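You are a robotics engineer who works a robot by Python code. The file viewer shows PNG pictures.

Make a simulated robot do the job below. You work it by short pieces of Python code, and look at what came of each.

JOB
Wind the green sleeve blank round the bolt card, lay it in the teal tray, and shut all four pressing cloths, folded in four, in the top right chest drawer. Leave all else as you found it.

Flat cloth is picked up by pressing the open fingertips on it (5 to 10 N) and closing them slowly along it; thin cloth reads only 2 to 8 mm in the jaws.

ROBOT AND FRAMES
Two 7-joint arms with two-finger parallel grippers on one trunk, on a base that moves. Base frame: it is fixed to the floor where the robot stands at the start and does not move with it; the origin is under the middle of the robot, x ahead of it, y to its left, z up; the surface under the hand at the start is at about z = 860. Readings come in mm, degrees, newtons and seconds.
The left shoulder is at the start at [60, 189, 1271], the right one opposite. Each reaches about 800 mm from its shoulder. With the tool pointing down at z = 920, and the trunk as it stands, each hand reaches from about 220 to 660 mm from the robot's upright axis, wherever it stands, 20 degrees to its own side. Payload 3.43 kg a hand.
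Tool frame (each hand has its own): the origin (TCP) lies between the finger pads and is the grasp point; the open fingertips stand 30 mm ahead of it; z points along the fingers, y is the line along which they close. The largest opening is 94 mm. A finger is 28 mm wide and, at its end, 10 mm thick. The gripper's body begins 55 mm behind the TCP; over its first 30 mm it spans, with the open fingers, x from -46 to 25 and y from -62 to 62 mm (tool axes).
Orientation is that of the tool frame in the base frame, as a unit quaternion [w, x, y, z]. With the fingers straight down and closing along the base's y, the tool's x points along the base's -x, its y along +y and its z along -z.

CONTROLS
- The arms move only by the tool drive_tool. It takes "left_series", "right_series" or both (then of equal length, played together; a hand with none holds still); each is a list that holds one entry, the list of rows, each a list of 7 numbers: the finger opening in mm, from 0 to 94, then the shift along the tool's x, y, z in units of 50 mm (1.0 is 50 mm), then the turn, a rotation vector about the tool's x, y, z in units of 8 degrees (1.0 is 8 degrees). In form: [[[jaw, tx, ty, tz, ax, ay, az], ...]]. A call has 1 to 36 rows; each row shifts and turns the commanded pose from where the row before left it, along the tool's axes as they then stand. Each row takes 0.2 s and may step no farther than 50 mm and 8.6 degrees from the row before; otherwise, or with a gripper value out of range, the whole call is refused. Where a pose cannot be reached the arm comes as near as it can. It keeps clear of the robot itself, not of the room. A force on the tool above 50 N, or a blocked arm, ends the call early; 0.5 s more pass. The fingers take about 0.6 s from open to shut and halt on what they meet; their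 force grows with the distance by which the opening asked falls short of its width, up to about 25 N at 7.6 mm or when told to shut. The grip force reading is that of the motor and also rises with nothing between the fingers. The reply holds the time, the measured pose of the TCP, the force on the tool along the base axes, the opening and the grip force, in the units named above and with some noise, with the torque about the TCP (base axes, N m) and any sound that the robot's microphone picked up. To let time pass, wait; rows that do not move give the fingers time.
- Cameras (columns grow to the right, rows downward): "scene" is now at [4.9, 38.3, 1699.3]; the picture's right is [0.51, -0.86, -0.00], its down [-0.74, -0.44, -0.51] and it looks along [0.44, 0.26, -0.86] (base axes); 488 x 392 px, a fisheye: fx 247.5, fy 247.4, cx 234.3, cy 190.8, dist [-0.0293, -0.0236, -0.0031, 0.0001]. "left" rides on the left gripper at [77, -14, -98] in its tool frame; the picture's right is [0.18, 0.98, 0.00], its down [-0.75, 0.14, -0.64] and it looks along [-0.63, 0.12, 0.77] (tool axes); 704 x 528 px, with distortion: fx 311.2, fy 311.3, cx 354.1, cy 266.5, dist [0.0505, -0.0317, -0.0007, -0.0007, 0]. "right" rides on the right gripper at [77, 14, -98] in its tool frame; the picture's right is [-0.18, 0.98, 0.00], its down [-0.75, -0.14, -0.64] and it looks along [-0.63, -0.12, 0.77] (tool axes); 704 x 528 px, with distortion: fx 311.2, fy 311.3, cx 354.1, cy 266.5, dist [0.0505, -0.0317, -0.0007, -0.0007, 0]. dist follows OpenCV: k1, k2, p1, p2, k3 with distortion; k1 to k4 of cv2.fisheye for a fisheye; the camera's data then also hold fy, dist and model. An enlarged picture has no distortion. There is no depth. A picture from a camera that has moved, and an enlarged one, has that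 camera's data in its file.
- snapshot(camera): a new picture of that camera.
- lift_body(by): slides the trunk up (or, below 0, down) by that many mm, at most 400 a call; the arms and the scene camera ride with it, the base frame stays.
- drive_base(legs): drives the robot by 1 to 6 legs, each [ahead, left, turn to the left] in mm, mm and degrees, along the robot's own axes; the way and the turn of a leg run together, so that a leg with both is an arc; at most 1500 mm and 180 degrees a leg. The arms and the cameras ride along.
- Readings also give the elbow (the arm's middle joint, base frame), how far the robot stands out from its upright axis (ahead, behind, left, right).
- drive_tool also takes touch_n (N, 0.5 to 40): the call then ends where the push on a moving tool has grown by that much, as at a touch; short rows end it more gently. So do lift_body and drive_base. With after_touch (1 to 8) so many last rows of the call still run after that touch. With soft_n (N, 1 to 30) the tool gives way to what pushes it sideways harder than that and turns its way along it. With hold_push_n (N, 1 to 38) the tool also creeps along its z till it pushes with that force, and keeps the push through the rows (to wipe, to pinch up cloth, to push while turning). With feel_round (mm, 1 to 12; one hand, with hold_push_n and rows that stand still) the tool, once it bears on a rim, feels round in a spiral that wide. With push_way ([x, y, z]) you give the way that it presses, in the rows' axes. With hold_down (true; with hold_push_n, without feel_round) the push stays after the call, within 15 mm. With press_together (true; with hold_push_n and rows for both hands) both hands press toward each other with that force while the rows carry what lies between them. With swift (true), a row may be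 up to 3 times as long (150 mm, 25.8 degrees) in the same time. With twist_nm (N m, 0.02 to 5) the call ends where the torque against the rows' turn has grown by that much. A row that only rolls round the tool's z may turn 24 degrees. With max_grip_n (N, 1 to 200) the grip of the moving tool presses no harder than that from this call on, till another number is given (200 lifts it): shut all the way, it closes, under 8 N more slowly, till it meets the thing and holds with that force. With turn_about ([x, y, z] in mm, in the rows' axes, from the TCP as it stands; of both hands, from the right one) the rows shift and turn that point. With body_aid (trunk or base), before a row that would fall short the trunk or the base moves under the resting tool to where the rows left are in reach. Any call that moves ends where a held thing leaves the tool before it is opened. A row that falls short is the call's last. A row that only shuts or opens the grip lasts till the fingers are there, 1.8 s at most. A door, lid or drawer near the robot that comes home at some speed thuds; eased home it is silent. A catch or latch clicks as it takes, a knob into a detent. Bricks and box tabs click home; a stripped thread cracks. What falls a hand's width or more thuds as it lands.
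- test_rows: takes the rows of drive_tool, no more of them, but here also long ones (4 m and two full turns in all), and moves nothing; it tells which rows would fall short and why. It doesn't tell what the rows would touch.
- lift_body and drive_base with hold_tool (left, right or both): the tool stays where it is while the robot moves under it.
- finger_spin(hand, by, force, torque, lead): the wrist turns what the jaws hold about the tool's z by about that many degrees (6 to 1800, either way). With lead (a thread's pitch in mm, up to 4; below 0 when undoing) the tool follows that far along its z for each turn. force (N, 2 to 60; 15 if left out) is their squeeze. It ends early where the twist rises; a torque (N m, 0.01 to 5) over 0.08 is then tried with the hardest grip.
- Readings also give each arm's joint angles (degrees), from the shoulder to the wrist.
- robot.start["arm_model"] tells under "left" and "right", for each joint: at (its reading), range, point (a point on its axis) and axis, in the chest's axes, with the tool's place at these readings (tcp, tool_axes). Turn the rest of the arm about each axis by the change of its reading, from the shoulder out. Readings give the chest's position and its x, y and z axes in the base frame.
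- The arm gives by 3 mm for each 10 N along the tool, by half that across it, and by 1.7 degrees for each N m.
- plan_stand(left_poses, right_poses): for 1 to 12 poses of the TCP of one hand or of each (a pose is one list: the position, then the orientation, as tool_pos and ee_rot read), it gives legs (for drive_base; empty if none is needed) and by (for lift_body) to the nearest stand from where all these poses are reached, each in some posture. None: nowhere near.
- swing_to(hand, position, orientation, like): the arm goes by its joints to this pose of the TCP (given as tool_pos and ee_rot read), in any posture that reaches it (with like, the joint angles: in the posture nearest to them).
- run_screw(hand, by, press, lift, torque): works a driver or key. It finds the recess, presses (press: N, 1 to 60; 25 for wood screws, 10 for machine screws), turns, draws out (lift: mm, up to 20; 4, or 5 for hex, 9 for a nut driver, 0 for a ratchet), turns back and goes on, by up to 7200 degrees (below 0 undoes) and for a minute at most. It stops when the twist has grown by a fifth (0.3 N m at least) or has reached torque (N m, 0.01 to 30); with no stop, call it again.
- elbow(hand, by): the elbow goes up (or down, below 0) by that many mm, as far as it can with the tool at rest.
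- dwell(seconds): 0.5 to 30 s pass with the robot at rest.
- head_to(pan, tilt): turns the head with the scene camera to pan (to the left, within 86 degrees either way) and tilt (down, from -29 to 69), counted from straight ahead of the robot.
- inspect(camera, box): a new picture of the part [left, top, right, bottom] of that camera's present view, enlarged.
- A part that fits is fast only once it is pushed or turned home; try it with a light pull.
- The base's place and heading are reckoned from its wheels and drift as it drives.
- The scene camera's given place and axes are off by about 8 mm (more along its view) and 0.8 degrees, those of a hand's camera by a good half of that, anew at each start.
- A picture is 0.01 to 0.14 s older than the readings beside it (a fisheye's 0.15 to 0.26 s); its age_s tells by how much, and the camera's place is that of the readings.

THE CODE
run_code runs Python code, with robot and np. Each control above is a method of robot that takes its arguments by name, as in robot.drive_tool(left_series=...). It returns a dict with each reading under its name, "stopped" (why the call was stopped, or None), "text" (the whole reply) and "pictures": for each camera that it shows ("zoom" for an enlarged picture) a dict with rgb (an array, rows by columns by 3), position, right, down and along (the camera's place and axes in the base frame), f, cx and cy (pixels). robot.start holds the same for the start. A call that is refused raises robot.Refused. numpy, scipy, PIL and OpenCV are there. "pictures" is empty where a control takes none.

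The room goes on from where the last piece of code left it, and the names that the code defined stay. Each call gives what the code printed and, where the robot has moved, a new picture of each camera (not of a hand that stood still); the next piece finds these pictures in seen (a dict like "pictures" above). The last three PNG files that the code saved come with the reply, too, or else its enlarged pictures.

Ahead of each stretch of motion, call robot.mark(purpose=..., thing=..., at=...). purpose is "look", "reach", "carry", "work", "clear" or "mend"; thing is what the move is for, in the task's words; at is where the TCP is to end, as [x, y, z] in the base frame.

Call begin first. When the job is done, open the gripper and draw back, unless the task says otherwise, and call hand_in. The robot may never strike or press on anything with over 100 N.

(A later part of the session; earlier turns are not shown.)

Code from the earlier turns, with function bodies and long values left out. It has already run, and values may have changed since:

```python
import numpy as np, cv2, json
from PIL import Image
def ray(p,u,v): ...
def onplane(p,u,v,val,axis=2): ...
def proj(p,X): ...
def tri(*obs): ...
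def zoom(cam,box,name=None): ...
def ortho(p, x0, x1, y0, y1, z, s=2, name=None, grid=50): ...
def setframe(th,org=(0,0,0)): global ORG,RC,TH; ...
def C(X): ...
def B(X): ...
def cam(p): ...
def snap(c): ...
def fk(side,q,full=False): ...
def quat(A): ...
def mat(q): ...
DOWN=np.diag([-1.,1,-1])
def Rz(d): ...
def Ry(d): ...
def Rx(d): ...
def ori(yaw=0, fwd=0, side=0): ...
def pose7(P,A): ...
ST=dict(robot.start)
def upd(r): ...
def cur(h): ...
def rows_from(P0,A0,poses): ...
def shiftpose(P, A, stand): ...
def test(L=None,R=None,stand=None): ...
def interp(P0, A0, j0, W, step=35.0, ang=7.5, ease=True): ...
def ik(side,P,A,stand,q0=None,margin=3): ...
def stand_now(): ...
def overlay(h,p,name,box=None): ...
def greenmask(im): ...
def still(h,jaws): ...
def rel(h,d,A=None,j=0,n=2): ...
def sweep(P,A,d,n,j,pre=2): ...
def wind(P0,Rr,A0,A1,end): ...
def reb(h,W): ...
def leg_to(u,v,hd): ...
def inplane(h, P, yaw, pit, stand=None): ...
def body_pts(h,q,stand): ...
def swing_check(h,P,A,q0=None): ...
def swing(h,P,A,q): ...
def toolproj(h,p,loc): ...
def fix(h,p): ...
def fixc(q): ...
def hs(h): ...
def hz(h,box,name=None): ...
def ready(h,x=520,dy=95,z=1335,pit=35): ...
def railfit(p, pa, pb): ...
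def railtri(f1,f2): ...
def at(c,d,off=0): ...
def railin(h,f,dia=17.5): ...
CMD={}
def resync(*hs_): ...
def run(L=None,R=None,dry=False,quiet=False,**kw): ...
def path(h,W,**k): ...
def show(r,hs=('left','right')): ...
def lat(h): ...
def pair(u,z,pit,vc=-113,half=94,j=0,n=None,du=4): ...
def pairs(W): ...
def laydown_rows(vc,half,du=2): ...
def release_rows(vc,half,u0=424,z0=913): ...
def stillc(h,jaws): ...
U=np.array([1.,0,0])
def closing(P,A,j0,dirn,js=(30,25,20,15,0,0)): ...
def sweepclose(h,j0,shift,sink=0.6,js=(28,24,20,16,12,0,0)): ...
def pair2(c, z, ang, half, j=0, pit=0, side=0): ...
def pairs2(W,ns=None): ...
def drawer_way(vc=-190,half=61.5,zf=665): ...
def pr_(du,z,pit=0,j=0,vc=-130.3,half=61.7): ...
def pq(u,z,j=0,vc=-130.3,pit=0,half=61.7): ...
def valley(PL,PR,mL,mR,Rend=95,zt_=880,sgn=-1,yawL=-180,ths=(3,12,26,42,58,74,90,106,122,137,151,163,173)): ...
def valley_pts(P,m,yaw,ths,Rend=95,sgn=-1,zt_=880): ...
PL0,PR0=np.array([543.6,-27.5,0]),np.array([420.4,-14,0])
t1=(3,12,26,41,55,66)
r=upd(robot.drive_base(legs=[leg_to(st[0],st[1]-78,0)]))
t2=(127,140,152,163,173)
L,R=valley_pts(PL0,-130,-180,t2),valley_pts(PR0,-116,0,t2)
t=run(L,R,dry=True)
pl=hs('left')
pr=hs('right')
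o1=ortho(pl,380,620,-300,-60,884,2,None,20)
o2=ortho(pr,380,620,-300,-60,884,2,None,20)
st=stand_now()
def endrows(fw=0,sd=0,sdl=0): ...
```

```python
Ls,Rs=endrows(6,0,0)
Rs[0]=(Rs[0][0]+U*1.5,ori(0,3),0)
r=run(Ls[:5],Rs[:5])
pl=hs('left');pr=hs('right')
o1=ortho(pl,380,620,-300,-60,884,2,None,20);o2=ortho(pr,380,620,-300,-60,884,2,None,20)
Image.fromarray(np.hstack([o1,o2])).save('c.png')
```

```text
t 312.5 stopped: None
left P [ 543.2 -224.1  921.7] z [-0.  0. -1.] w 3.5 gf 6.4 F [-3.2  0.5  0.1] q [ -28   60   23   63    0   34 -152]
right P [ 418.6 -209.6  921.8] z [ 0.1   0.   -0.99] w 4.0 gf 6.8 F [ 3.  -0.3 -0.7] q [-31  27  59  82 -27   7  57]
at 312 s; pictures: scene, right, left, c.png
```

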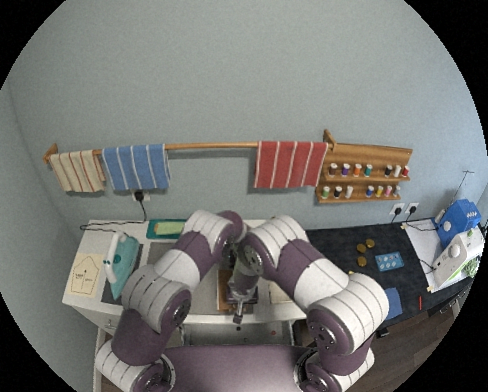

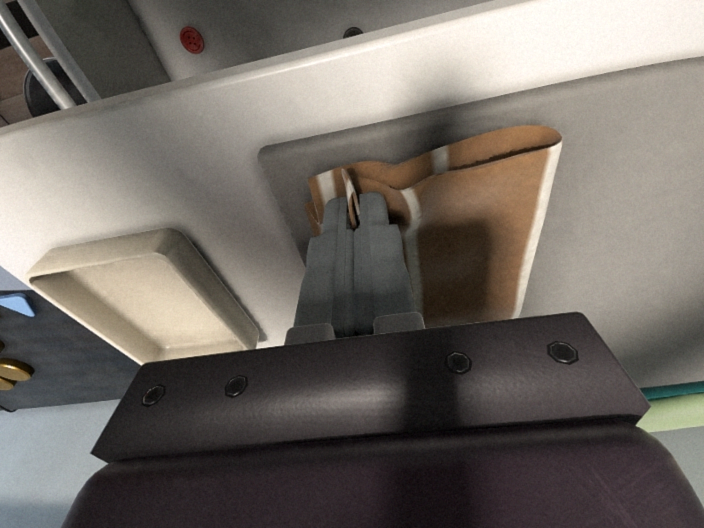

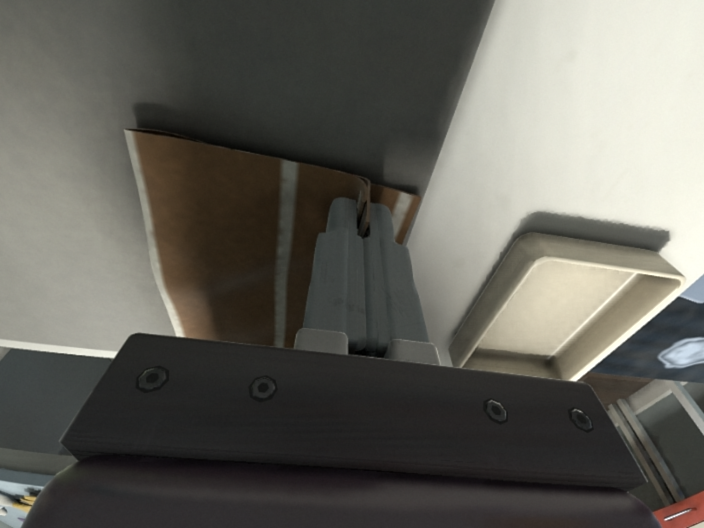

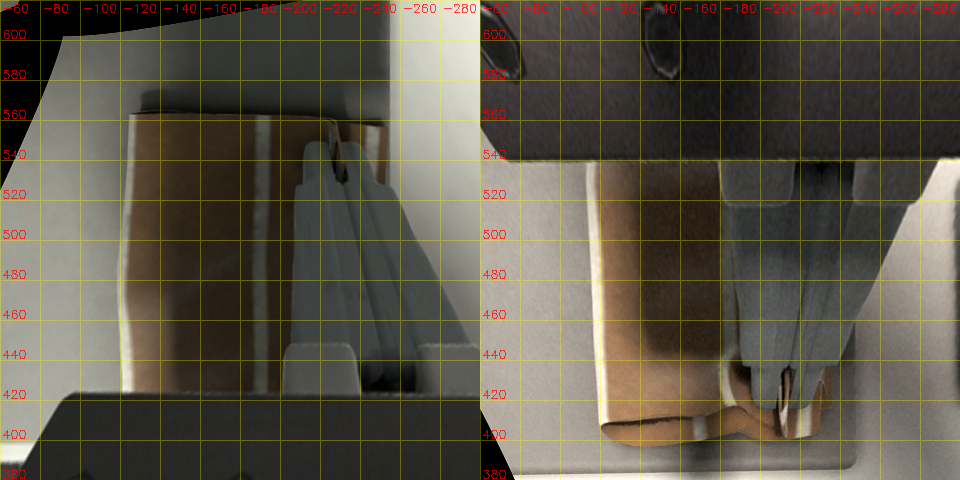

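```python
robot.mark(purpose='reach',thing='brown pressing cloth',at=list(B([414,-174,908])))
L=[(p,a,j) for (p,a,_),j in zip(Ls[5:],(14,20,24,28))];R=[(p+U*2,a,j) for (p,a,_),j in zip(Rs[5:],(14,20,24,28))]
L+=interp(L[-1][0],L[-1][1],28,[([555,-230,985],ori(-172),32,2),([560,-130,1070],ori(-140),38,5),([530,-20,1150],ori(-90),46,7)])
R+=interp(R[-1][0],R[-1][1],28,[([412,-250,965],ori(8,3),32,2),([410,-225,975],ori(42),36,5),([414,-176,950],ori(90),40,7)])
t=run(L,R,dry=True)
if 'every row' in t:
    r=run(L,R)
    pr=hs('right');o2=ortho(pr,370,590,-280,-80,884,3,'c.png',20)
    p=cam(zoom('scene',[200,255,280,320],'b.png'))
```

```text
18 rows: every row is in reach
t 316.7 stopped: None
left P [ 530.   -18.7 1149.5] z [-0.  0. -1.] w 46.5 gf 0.1 F [0.1 0.3 0.2] q [ -3  20  22  91   0  48 -87]
right P [ 413.6 -174.9  949.5] z [-0. -0. -1.] w 41.0 gf 0.1 F [-0.3  0.5 -0.6] q [-34  54   4 114   0   8 -56]
at 317 s; pictures: scene, right, left, c.png, b.png
```

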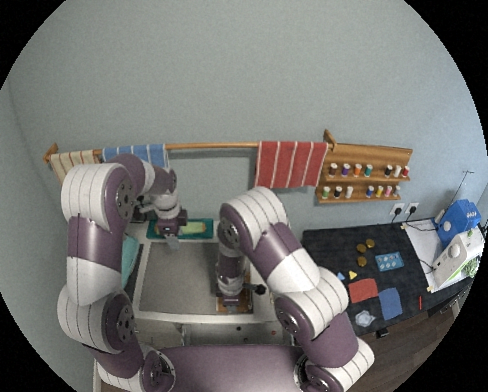

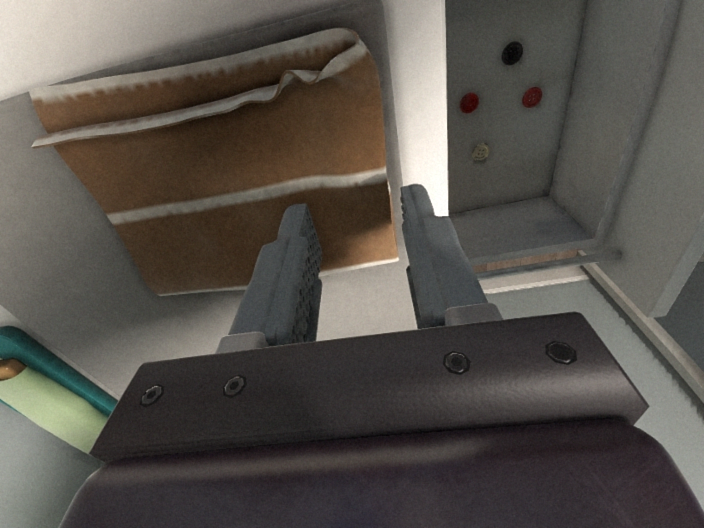

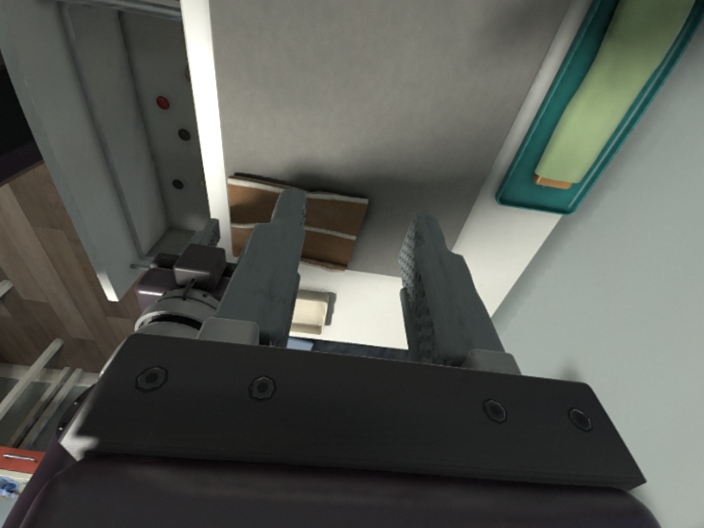

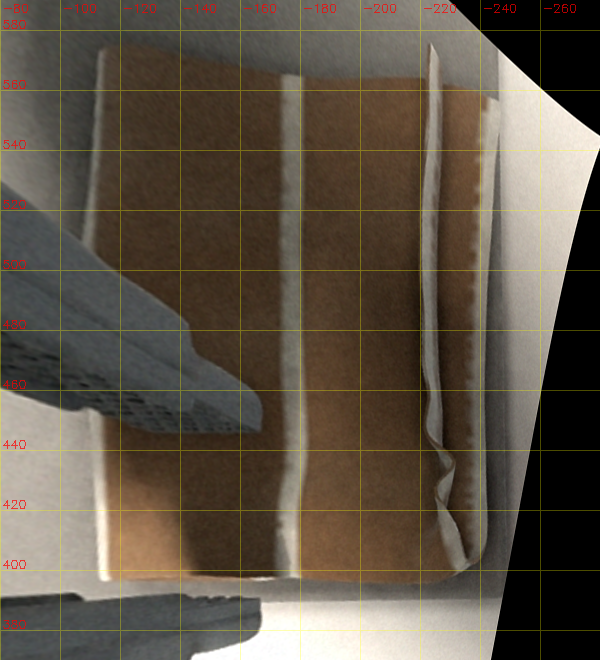

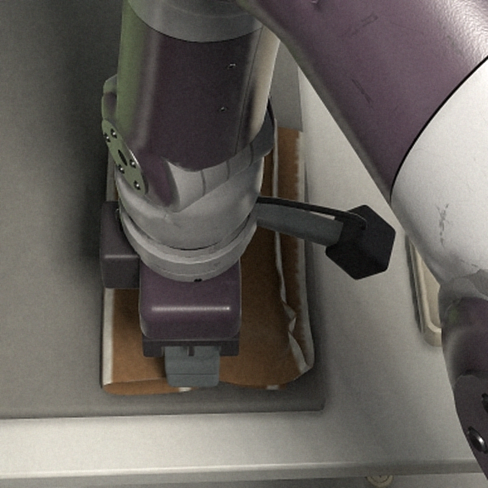

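```python
A=ori(90,2)
r=run(None,path('right',[([411,-177,925],A,38,1),([411,-177,909.5],A,38,2)]))
r=run(None,[(CMD['right'][0],A,38)]*5,hold_push_n=6)
b=hz('right',[280,120,480,320],'b.png')
```

```text
t 317.8 stopped: None
right P [ 410.9 -175.6  909.5] z [ 0.03 -0.   -1.  ] w 38.0 gf 0.1 F [-0.1  0.3  0. ] q [-35  54  17 105 -24   3 -31]
t 318.9 stopped: None
right P [ 411.4 -175.6  907.2] z [ 0.04 -0.   -1.  ] w 37.5 gf 0.0 F [-2.  -0.5  5.9] q [-35  53  18 104 -25   3 -30]
at 319 s; pictures: scene, right, b.png
```

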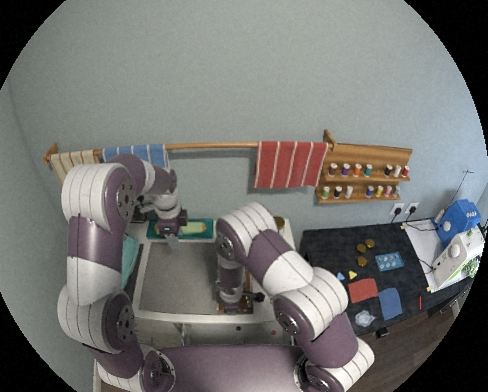

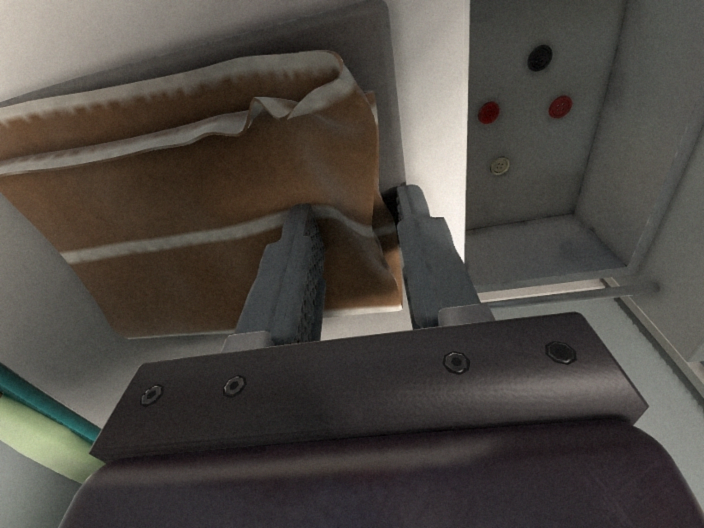

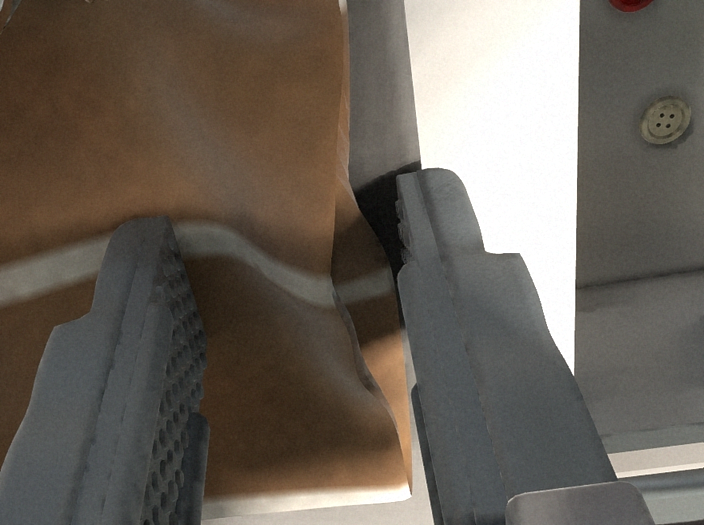

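```python
r=run(None,sweepclose('right',38,U*13.5,sink=0.3,js=(33,28,23,18,13,0,0)))
b=hz('right',[280,120,480,320],'b.png')
```

```text
t 320.4 stopped: None
right P [ 422.3 -175.4  908.5] z [ 0.03  0.   -1.  ] w 8.0 gf 13.8 F [-5.   1.4  9.4] q [-34  59   8 108 -16   4 -40]
at 320 s; pictures: scene, right, b.png
```

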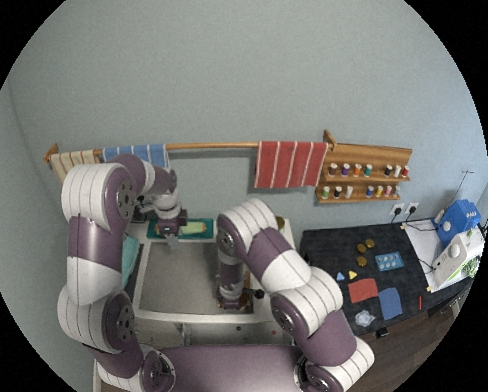

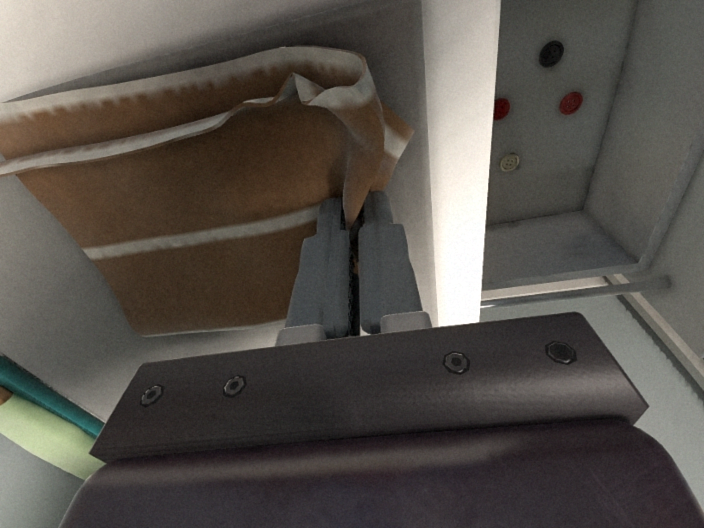

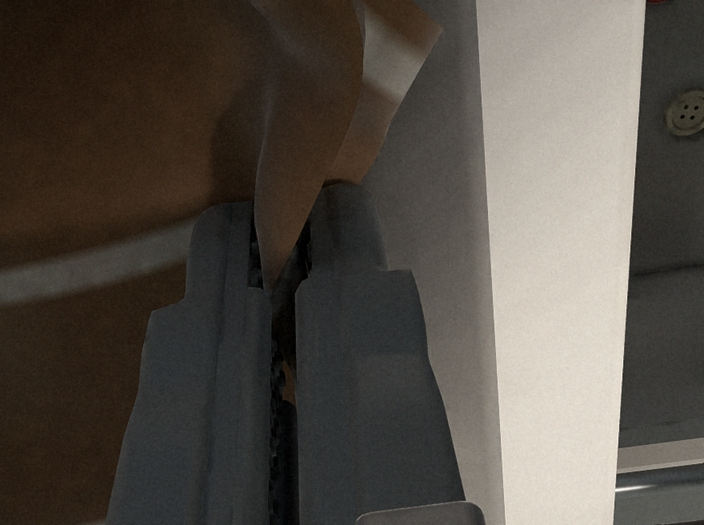

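```python
robot.mark(purpose='carry',thing='brown pressing cloth',at=list(B([285,-215,705])))
P=cur('right')[0]
r=run(None,path('right',[([423,-175.5,914],A,0,1),([426,-175.5,932],ori(90),0,1),([434,-175.5,960],ori(90),0,1)]))
b=hz('right',[230,40,510,300],'b.png')
p=cam(zoom('scene',[200,255,280,320],'a.png'))
```

```text
t 321.6 stopped: None
right P [ 433.7 -176.3  960.3] z [ 0.  0. -1.] w 4.5 gf 5.1 F [ 0.5  0.2 -0.6] q [-32  54   2 113   0  11 -57]
at 323 s; pictures: scene, right, b.png, a.png
```

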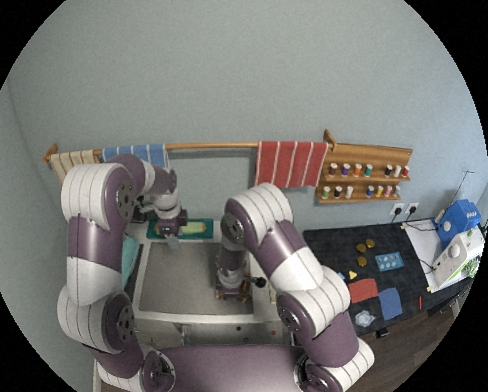

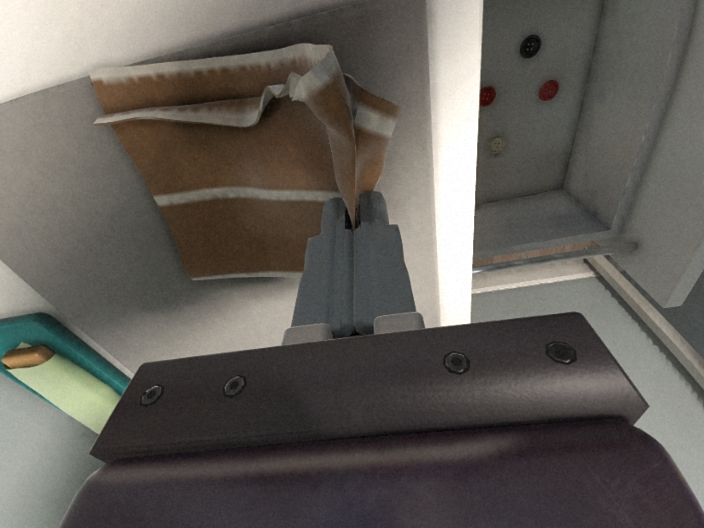

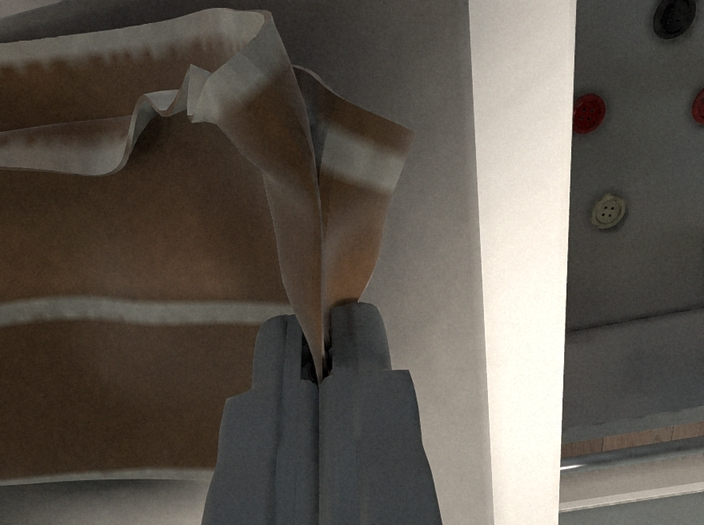

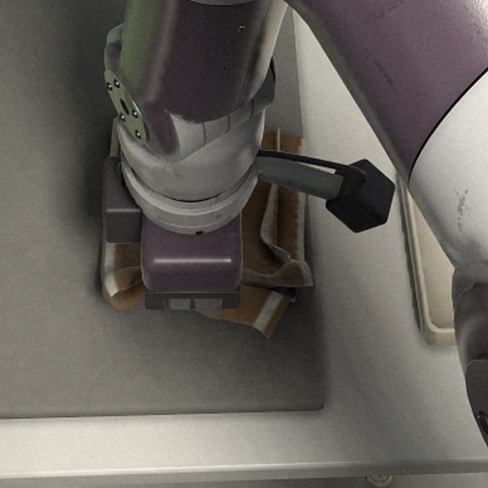

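```python
a=hz('left',[200,160,390,290],'a.png')
p=cam(zoom('scene',[210,285,266,316],'b.png'))
c=hz('right',[300,40,440,220],'c.png')
```

```text
at 325 s; pictures: a.png, b.png, c.png
```

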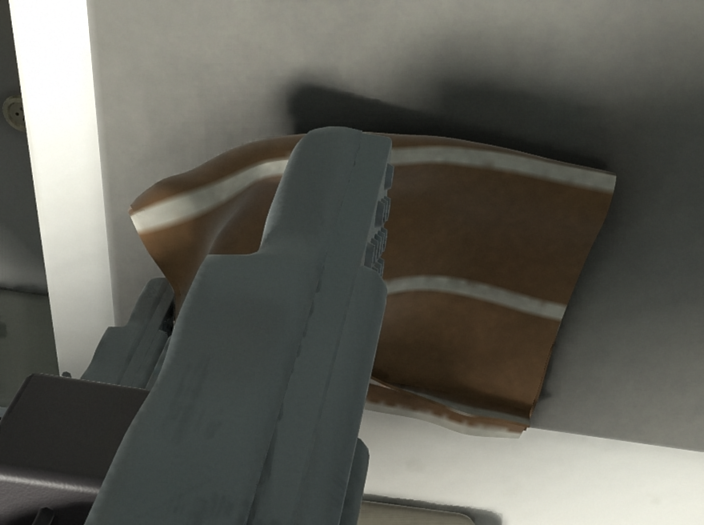

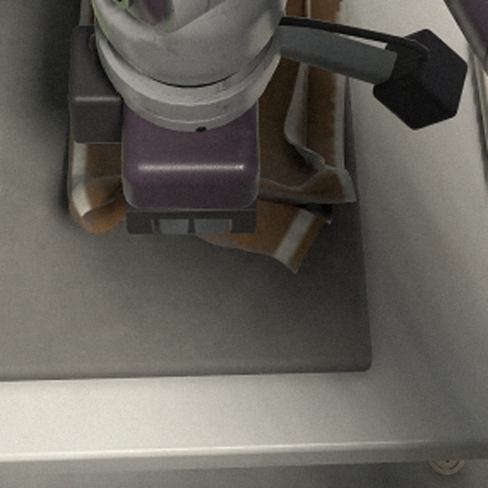

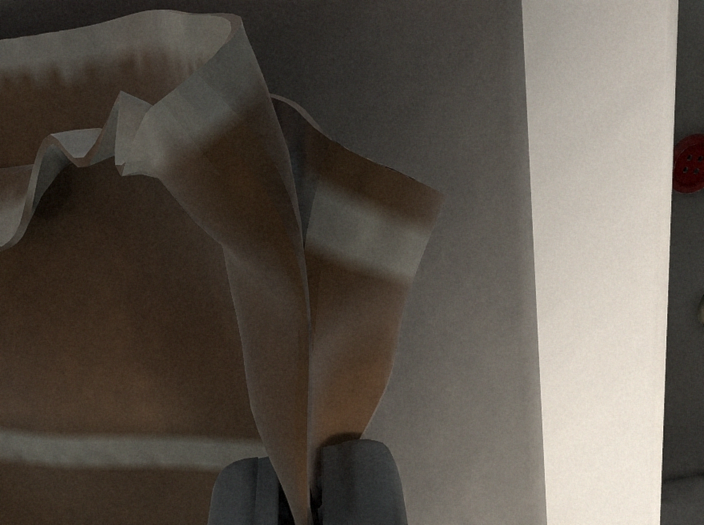

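```python
print('lower fold end',tri((c,442,195),(p,297,272)))
print('upper fold end',tri((c,241,16),(p,355,200)))
print('bend',tri((c,280,96),(p,332,218)))
print('spine corner',tri((a,131,210),(p,84,222)))
for z in (882,900,920,935): print(z,onplane(c,442,195,z).round(),onplane(p,297,272,z).round(),'|',onplane(c,360,440,z).round(),onplane(p,200,238,z).round())
print(onplane(p,372,368,877),onplane(hs('right'),424,60,877))
```

```text
lower fold end (array([ 408.2, -217.3,  923.7]), [2.4, 2.4])
upper fold end (array([ 429.3, -242.5,  942.8]), [1.6, 1.6])
bend (array([ 427.2, -233.1,  930.7]), [1.8, 1.8])
spine corner (array([ 418.6, -131.8,  948.3]), [2.2, 2.2])
882 [ 406. -204.  882.] [ 423. -221.  882.] | [ 427. -161.  882.] [ 438. -178.  882.]
900 [ 407. -209.  900.] [ 416. -220.  900.] | [ 426. -170.  900.] [ 430. -178.  900.]
920 [ 409. -214.  920.] [ 408. -219.  920.] | [ 426. -180.  920.] [ 422. -178.  920.]
935 [ 410. -218.  935.] [ 402. -219.  935.] | [ 425. -188.  935.] [ 416. -178.  935.]
[ 385.44649566 -252.29206017  877.        ] [ 392.44566568 -221.93640818  877.        ]
at 325 s; pictures: none, as the robot has not moved
```

```python
r=run(None,path('right',[([446,-175.5,988],ori(90),0,1),([465,-175.5,1018],ori(90),0,2),([485,-175.5,1050],ori(90),0,2),([495,-175.5,1085],ori(90),0,2)]))
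b=hz('right',[230,40,510,300],'b.png')
p=cam(zoom('scene',[200,235,280,310],'a.png'))
a=hz('left',[230,160,450,320],'c.png')
```

```text
t 326.9 stopped: None
right P [ 494.3 -176.3 1085.1] z [-0.  0. -1.] w 4.5 gf 4.6 F [-0.5  0.5 -1.2] q [-28  43  -6 106   0  36 -62]
at 329 s; pictures: scene, right, b.png, a.png, c.png
```

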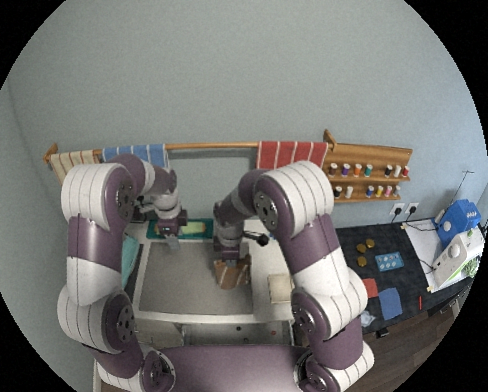

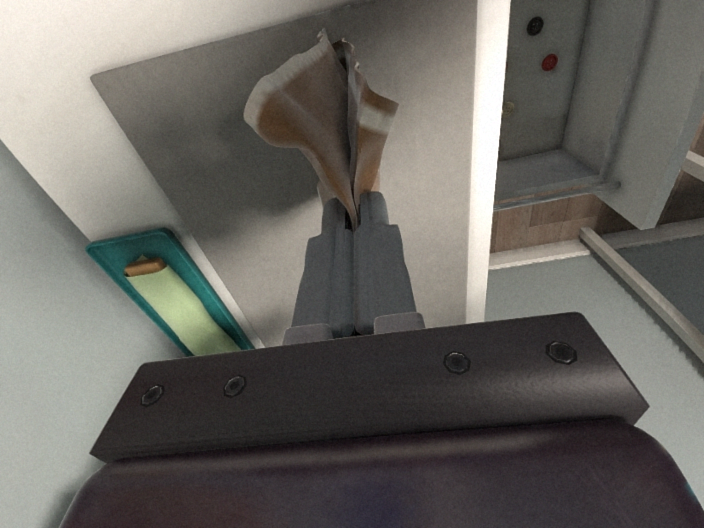

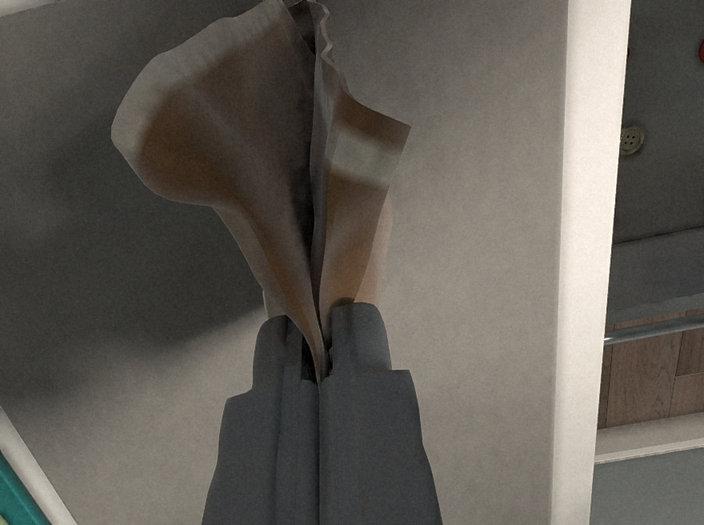

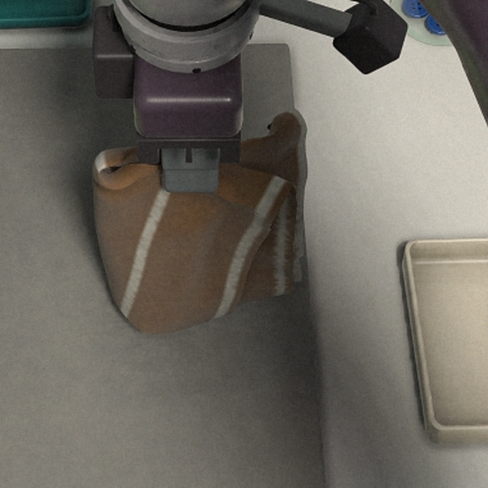

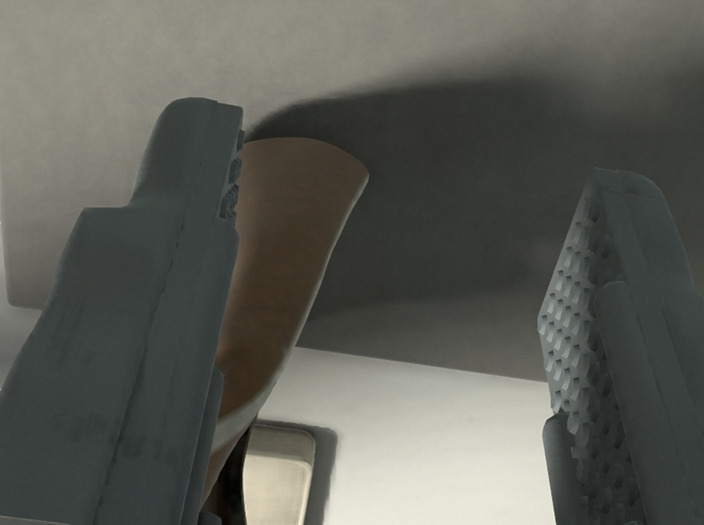

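```python
robot.mark(purpose='mend',thing='brown pressing cloth',at=list(B([432,-145,917])))
R=path('right',[([560,-160,1088],ori(90,4),0,3),([600,-147,1078],ori(90,7),0,3),([594,-145,1052],ori(90,6),0,2),([557,-145,1015],ori(90,4),0,3),([503,-145,968],ori(90,1),0,3),([458,-145,932],ori(90),0,3),([432,-145,917],ori(90),0,2)])
L=path('left',[([560,40,1120],ori(-110),40,4)]);L=L+[L[-1]]*(len(R)-len(L))
t=run(L,R,dry=True)
if 'every row' in t:
    r=run(L,R)
    pr=hs('right');pl=hs('left')
    o1=ortho(pl,380,620,-260,-40,884,2,None,20);o2=ortho(pr,380,620,-260,-40,884,2,None,20)
    Image.fromarray(np.hstack([o1,o2])).save('c.png')
```

```text
19 rows: every row is in reach
t 335.1 stopped: None
left P [ 560.1   42.1 1119. ] z [-0.  0. -1.] w 39.5 gf 0.0 F [-0.1  0.2  0. ] q [   5   28   22   84    0   47 -115]
right P [ 430.4 -144.4  916.8] z [ 0.  0. -1.] w 5.0 gf 5.6 F [ 0.3 -0.2  0.7] q [-36  59   7 102   0  11 -54]
at 335 s; pictures: scene, right, left, c.png
```

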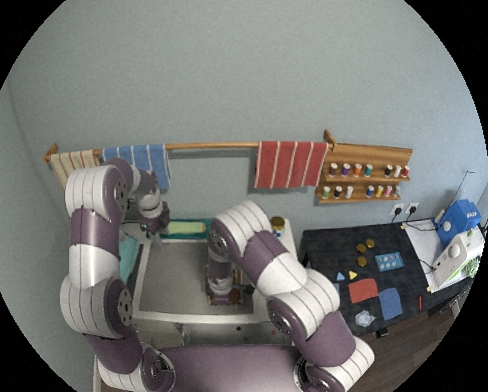

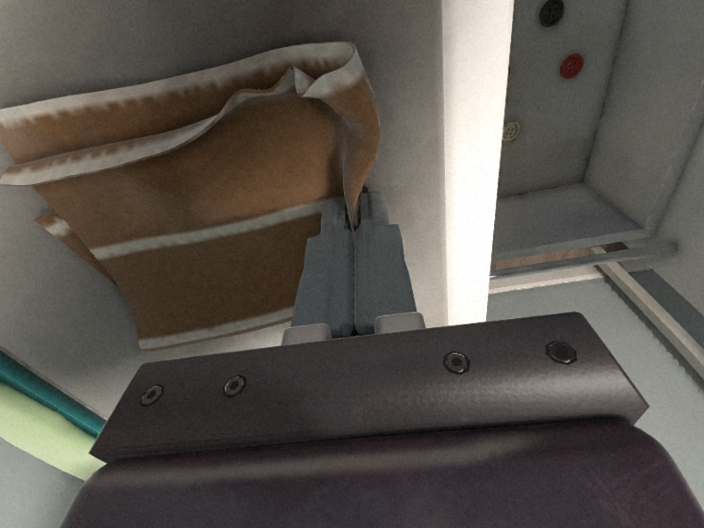

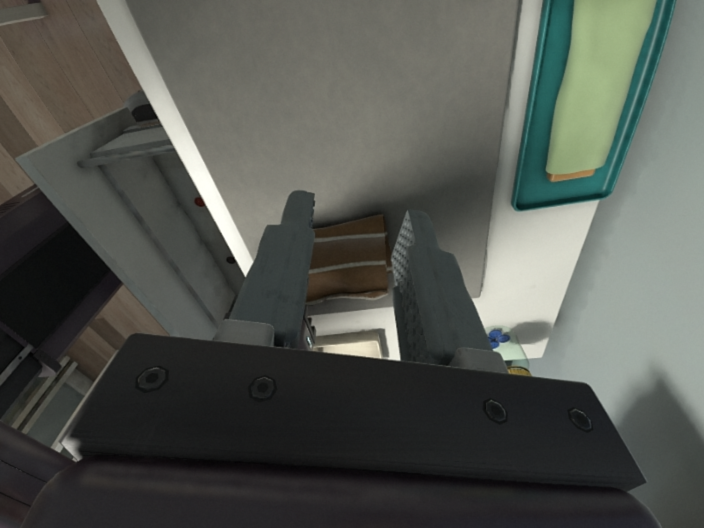

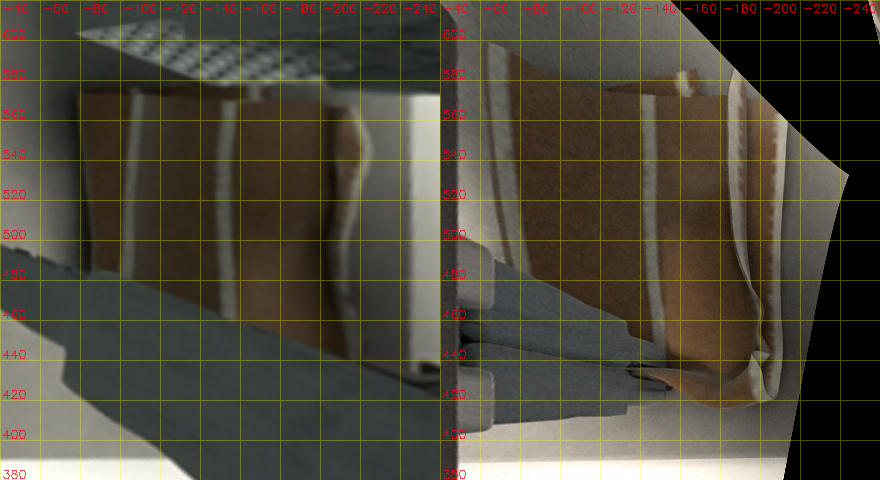

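```python
robot.mark(purpose='mend',thing='brown pressing cloth',at=list(B([490,-198,908])))
R=path('right',[([427,-145,915.5],ori(90),16,1),([416,-145,915],ori(90),20,1),([403,-145,915.5],ori(90),24,1),([397,-145,940],ori(90),28,1),([402,-165,968],ori(60),30,4),([422,-197,950],ori(0),30,8)])
L=path('left',[([565,-20,1100],ori(-128),36,5),([562,-130,1020],ori(-160),32,6),([554,-199,950],ori(-180),30,5)])
t=run(L,R,dry=True)
if 'every row' in t:
    r=run(L,R)
    pr=hs('right');pl=hs('left')
    o1=ortho(pl,380,620,-260,-40,882,2.5,None,20);o2=ortho(pr,380,620,-260,-40,882,2.5,None,20)
    Image.fromarray(np.hstack([o1,o2])).save('c.png')
```

```text
16 rows: left hand would fall short: row 16 (row 16: the arm would meet the other arm; short by 16.0 mm and 3.0 degrees; the last pose is in reach with the trunk moved by -200.0 mm; with body_aid the robot looks for a place from which the rows are in reach)
at 335 s; pictures: scene
```

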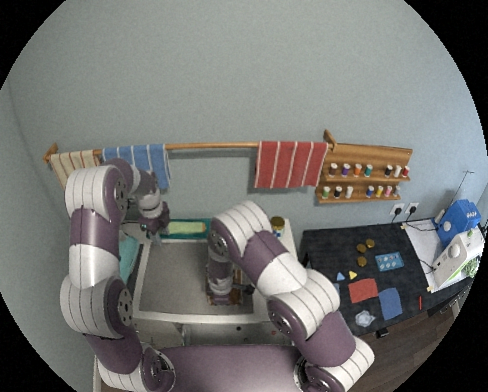

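```python
st=stand_now()
def tryrows(fw,sdl=2,sdr=3):
    R=path('right',[([427,-145,915.5],ori(90),16,1),([416,-145,915],ori(90),20,1),([403,-145,915.5],ori(90),24,1),([397,-145,940],ori(90),28,1),([402,-165,968],ori(60),30,4),([422-fw/2,-200,950],ori(0,fw,sdr),30,8),([422-fw/2,-200,906],ori(0,fw,sdr),30,2),([422-fw/2,-190,906],ori(0,fw,sdr),30,1)])
    L=path('left',[([565,-20,1100],ori(-128),36,5),([562,-130,1020],ori(-160),32,6),([554,-201,950],ori(-180,0,sdl),30,5),([554,-201,906],ori(-180,0,sdl),30,2),([554,-191,906],ori(-180,0,sdl),30,1)])
    return L,R
for du,dv,dz in((0,0,0),(0,0,-80),(-50,0,0),(0,-60,0)):
    for fw in (0,3,6):
        print(du,dv,dz,fw,test(*tryrows(fw),stand=(st[0]+du,st[1]+dv,st[2],st[3]+dz))[:120])
```

```text
0 0 0 0 left hand would fall short: row 16, 18 (row 16: the arm would meet the other arm; short by 4.0 mm and 1.0 degrees; the l
0 0 0 3 every row is in reach
0 0 0 6 every row is in reach
0 0 -80 0 left hand would fall short: row 2 (row 2: joint 6 at its end (1 is at the shoulder); short by 13.0 mm and 4.0 degrees; t
0 0 -80 3 left hand would fall short: row 2 (row 2: joint 6 at its end (1 is at the shoulder); short by 13.0 mm and 4.0 degrees; t
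0 0 -80 6 left hand would fall short: row 2 (row 2: joint 6 at its end (1 is at the shoulder); short by 13.0 mm and 4.0 degrees; t
-50 0 0 0 every row is in reach
-50 0 0 3 every row is in reach
-50 0 0 6 every row is in reach
0 -60 0 0 left hand would fall short: row 16, 17, 18, 19 (row 16: the arm would meet the other arm; short by 12.0 mm and 3.0 degre
0 -60 0 3 left hand would fall short: row 16, 17, 18, 19 (row 16: the arm would meet the other arm; short by 14.0 mm and 3.0 degre
0 -60 0 6 left hand would fall short: row 16, 17 (row 16: the arm would meet the other arm; short by 4.0 mm and 1.0 degrees; the l
at 335 s; pictures: scene
```

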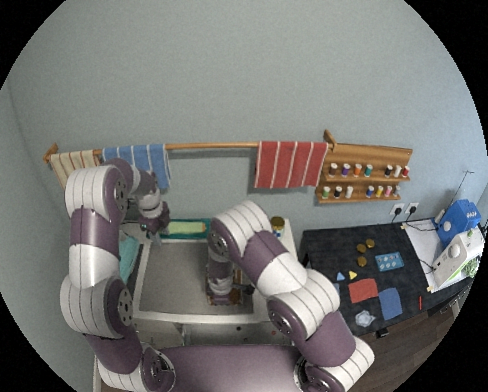

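```python
L,R=tryrows(3)
r=run(L[:16],R[:16])
pr=hs('right');pl=hs('left')
o1=ortho(pl,380,620,-260,-40,882,2.5,None,20);o2=ortho(pr,380,620,-260,-40,882,2.5,None,20)
Image.fromarray(np.hstack([o1,o2])).save('c.png')
```

```text
t 339.3 stopped: None
left P [ 554.4 -202.9  951.4] z [-0.    0.04 -1.  ] w 30.5 gf 0.0 F [ 0.1 -0.  -0.3] q [ -26   54   25   64   -3   38 -151]
right P [ 419.2 -200.7  949. ] z [ 0.05  0.06 -1.  ] w 31.0 gf 0.1 F [ 0.   0.2 -0.4] q [-30  41  24 108  32   2  -2]
at 339 s; pictures: scene, right, left, c.png
```

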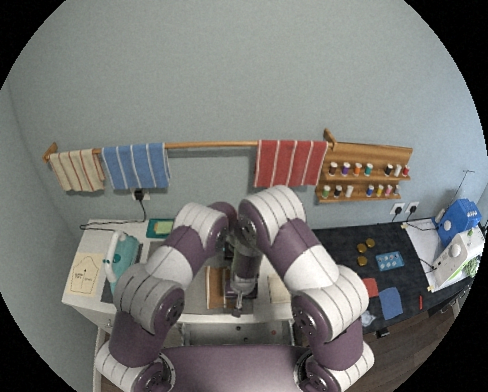

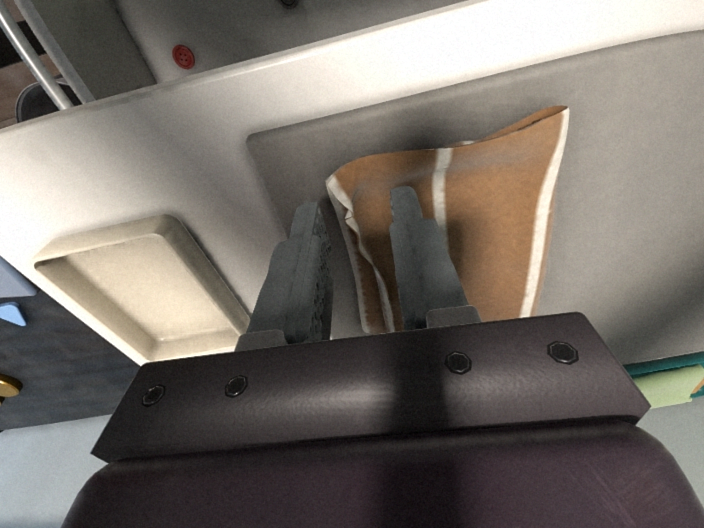

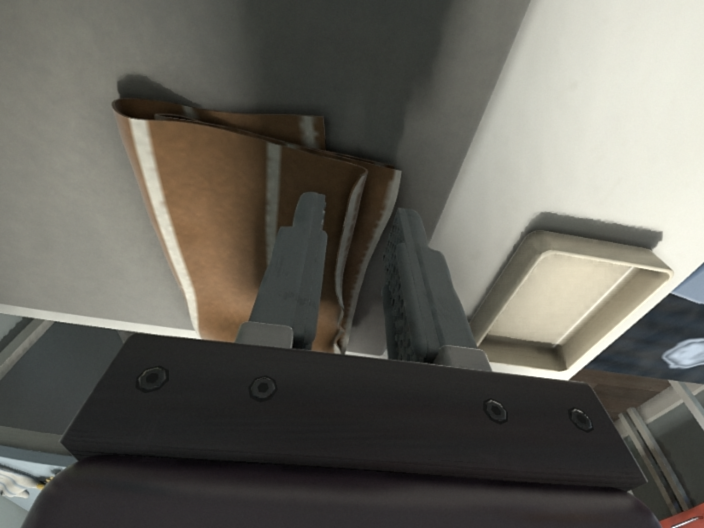

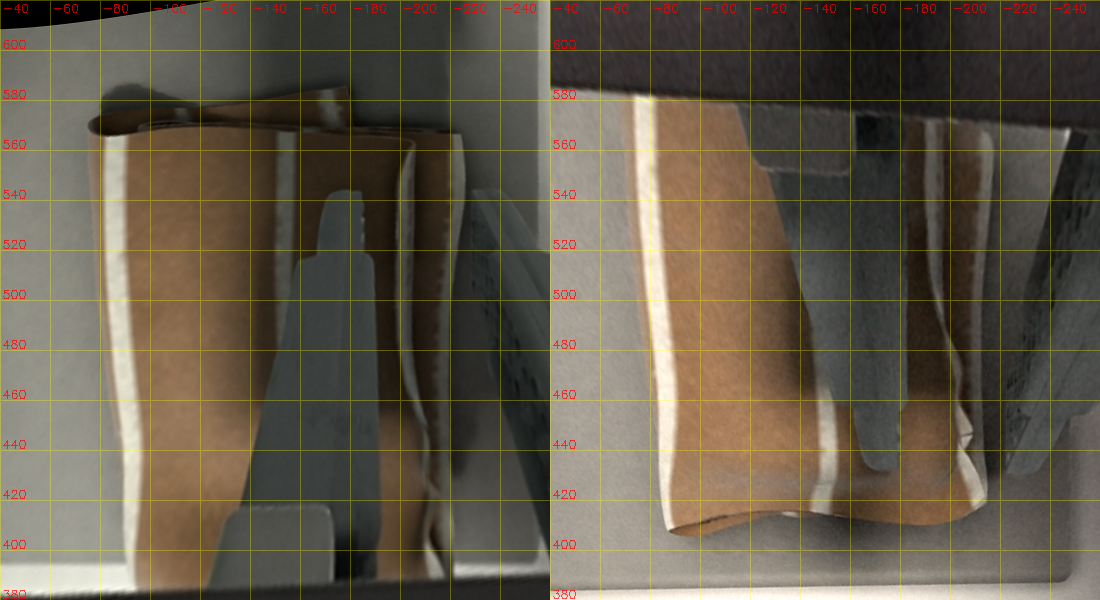

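```python
AL=ori(-180,0,2);AR=inplane('right',[424,-206,0],0,4.5)
print(AR[:,2])
L=path('left',[([551,-211,925],AL,36,2),([551,-211.5,908],AL,36,2)]);R=path('right',[([424,-205.5,925],AR,28,2),([424,-205.7,908.5],AR,28,2)])
t=run(L,R,dry=True)
if 'every row' in t:
    r=run(L,R)
    r=run([(CMD['left'][0],AL,36)]*5,[(CMD['right'][0],AR,28)]*5,hold_push_n=5)
    pl=hs('left');pr=hs('right')
    o1=ortho(pl,490,590,-260,-160,880,4,None,20);o2=ortho(pr,380,480,-260,-160,880,4,None,20)
    Image.fromarray(np.hstack([o1,o2])).save('c.png')
```

```text
[ 0.06881033  0.03769574 -0.99691733]
4 rows: left hand would fall short: row 2 (row 2: the arm would meet the other arm; short by 11.0 mm and 0.0 degrees; the last pose is in reach with the trunk moved by -100.0 mm; with body_aid the robot looks for a place from which the rows are in reach)
at 339 s; pictures: scene
```

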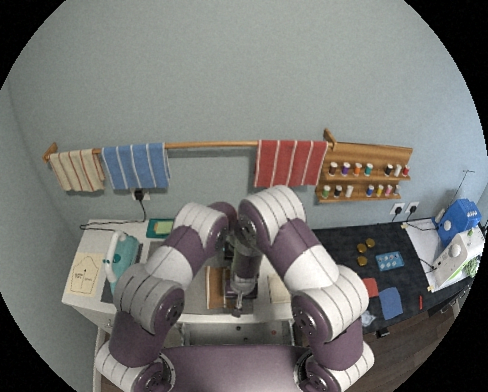

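```python
st=stand_now()
r=upd(robot.drive_base(legs=[[-50,0,0]],hold_tool='both'));resync();show(r);print(stand_now())
pr=hs('right');pl=hs('left')
o1=ortho(pl,380,620,-260,-40,882,2.5,None,20);o2=ortho(pr,380,620,-260,-40,882,2.5,None,20)
Image.fromarray(np.hstack([o1,o2])).save('c.png')
AR=ori(0,1.5,2.5)
L=path('left',[([551,-211,925],AL,36,2),([551,-211.5,908],AL,36,2)]);R=path('right',[([425,-205.5,925],AR,28,2),([425,-205.7,908.5],AR,28,2)])
t=run(L,R,dry=True)
```

```text
t 341.1 stopped: None
left P [ 554.4 -203.2  951. ] z [-0.    0.04 -1.  ] w 30.5 gf 0.0 F [-0.   0.3 -0.1] q [ -24   65   17   51   -3   48 -154]
right P [ 420.  -201.8  948.3] z [ 0.05  0.06 -1.  ] w 31.0 gf 0.0 F [-0.5  0.1 -0.4] q [-26  55   3 111  11   8  15]
(np.float64(10.3), np.float64(-186.9), np.float64(-0.2), 1263.6)
4 rows: left hand would fall short: row 2, 3, 4 (row 2: the arm would meet the other arm; short by 7.0 mm and 0.0 degrees; the last pose is in reach with the trunk moved by -50.0 mm; with body_aid the robot looks for a place from which the rows are in reach)
at 341 s; pictures: scene, c.png
```

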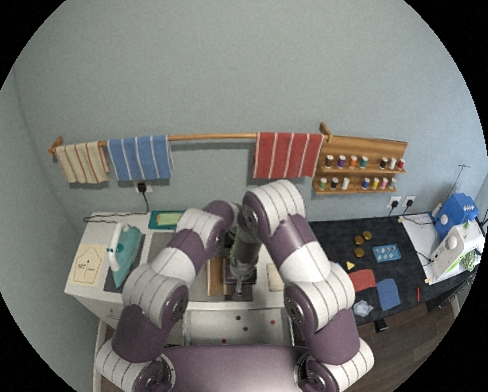

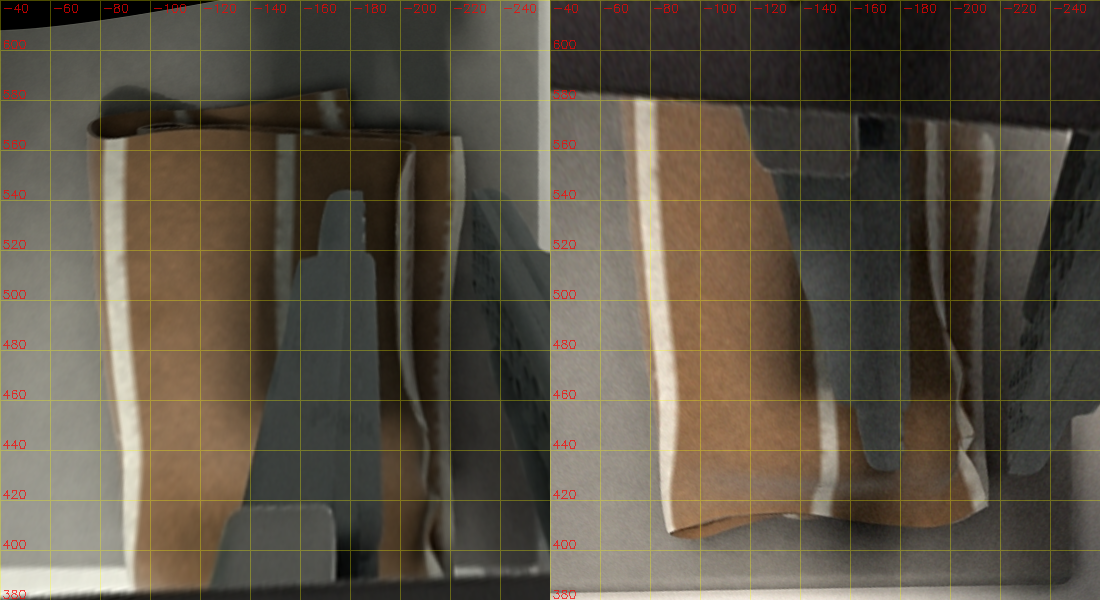

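```python
print(C(ST['right_elbow']),C(ST['left_elbow']))
r=upd(robot.elbow(hand='right',by=-15));resync();show(r,['right']);print(C(ST['right_elbow']))
L=path('left',[([551,-211,925],AL,36,2),([551,-211.5,908],AL,36,2)]);R=path('right',[([425,-205.5,925],AR,28,2),([425,-205.7,908.5],AR,28,2)])
t=run(L,R,dry=True)
if 'every row' in t:
    r=run(L,R)
    r=run([(CMD['left'][0],AL,36)]*5,[(CMD['right'][0],AR,28)]*5,hold_push_n=5)
    pl=hs('left');pr=hs('right')
    o1=ortho(pl,490,590,-260,-160,880,4,None,20);o2=ortho(pr,380,480,-260,-160,880,4,None,20)
    Image.fromarray(np.hstack([o1,o2])).save('c.png')
```

```text
[ 324.9918639  -252.07811964 1412.        ] [ 349.72195814 -120.34102373 1317.        ]
t 342.0 stopped: None
right P [ 418.8 -201.7  948.7] z [ 0.05  0.06 -1.  ] w 31.0 gf 0.0 F [-0.2  0.  -0.2] q [-26  55   3 111  11   8  15]
[ 323.62245725 -251.78704327 1411.9       ]
4 rows: left hand would fall short: row 2, 3, 4 (row 2: the arm would meet the other arm; short by 6.0 mm and 0.0 degrees; the last pose is in reach with the trunk moved by -50.0 mm; with body_aid the robot looks for a place from which the rows are in reach)
at 342 s; pictures: scene
```

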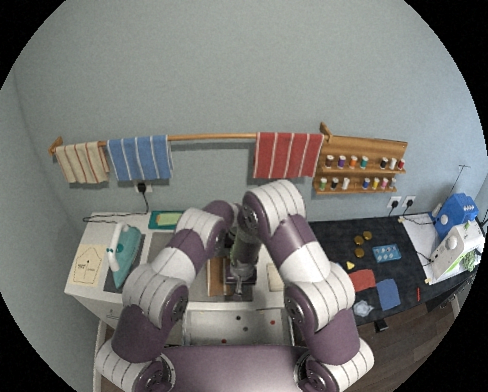

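```python
print([l for l in r['text'].split('\n') if 'elbow' in l or 'stopp' in l])
st=stand_now()
for uL,uR,fw in((551,425,1.5),(552,424,3),(553,423,4)):
    AR=ori(0,fw,3)
    L=path('left',[([uL,-211.5,949],AL,36,2)]);R=path('right',[([uR-fw/2,-206,949],AR,28,2)])
    print(uL,uR,fw,test(L,R)[:150])
    L+= [(np.array([uL,-211.5,945.]),AL,36),(np.array([uL,-200,945.]),AL,36),(np.array([uL,-180,985.]),AL,36)]
    R+= [(np.array([uR-fw/2,-206,945.]),AR,36),(np.array([uR-fw/2,-196,945.]),AR,36),(np.array([uR-fw/2,-176,985.]),AR,36)]
    print('   ',test(L,R)[:150])
```

```text
['left_elbow: [367.0, -44.8, 1317.7]', 'right_elbow: [368.9, -179.0, 1411.9]']
551 425 1.5 every row is in reach
    every row is in reach
552 424 3 every row is in reach
    every row is in reach
553 423 4 every row is in reach
    every row is in reach
at 342 s; pictures: scene
```

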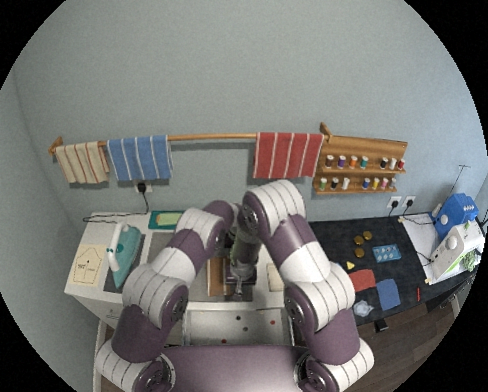

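```python
AR=ori(0,3,3)
r=run(path('left',[([552,-211.5,949],AL,36,1)]),path('right',[([423,-206,949],AR,28,1)]),quiet=True)
r=upd(robot.lift_body(by=-39));resync();show(r)
L=path('left',[([552,-211.5,908.5],AL,36,1)]);R=path('right',[([423,-206,908.5],AR,28,1)])
r=run(L*5,R*5,hold_push_n=5)
pl=hs('left');pr=hs('right')
o1=ortho(pl,490,590,-260,-160,880,4,None,20);o2=ortho(pr,380,480,-260,-160,880,4,None,20)
Image.fromarray(np.hstack([o1,o2])).save('c.png')
```

```text
t 344.5 stopped: None
left P [ 551.9 -210.4  910.8] z [-0.    0.04 -1.  ] w 35.5 gf 0.1 F [0.2 0.2 0.1] q [ -25   66   17   50   -2   48 -154]
right P [ 422.9 -205.   910.8] z [ 0.05  0.06 -1.  ] w 28.0 gf 0.1 F [ 0.3 -0.3  0.1] q [-25  55   3 110  11   8  14]
t 345.7 stopped: None
left P [ 552.2 -210.9  908.5] z [ 0.    0.04 -1.  ] w 36.0 gf 0.9 F [-1.2  1.   5.4] q [ -25   67   16   50   -3   48 -153]
right P [ 423.1 -205.5  908.3] z [ 0.05  0.05 -1.  ] w 28.0 gf 0.4 F [-0.2  0.6  4.6] q [-25  56   2 110   9   8  16]
at 346 s; pictures: scene, right, left, c.png
```

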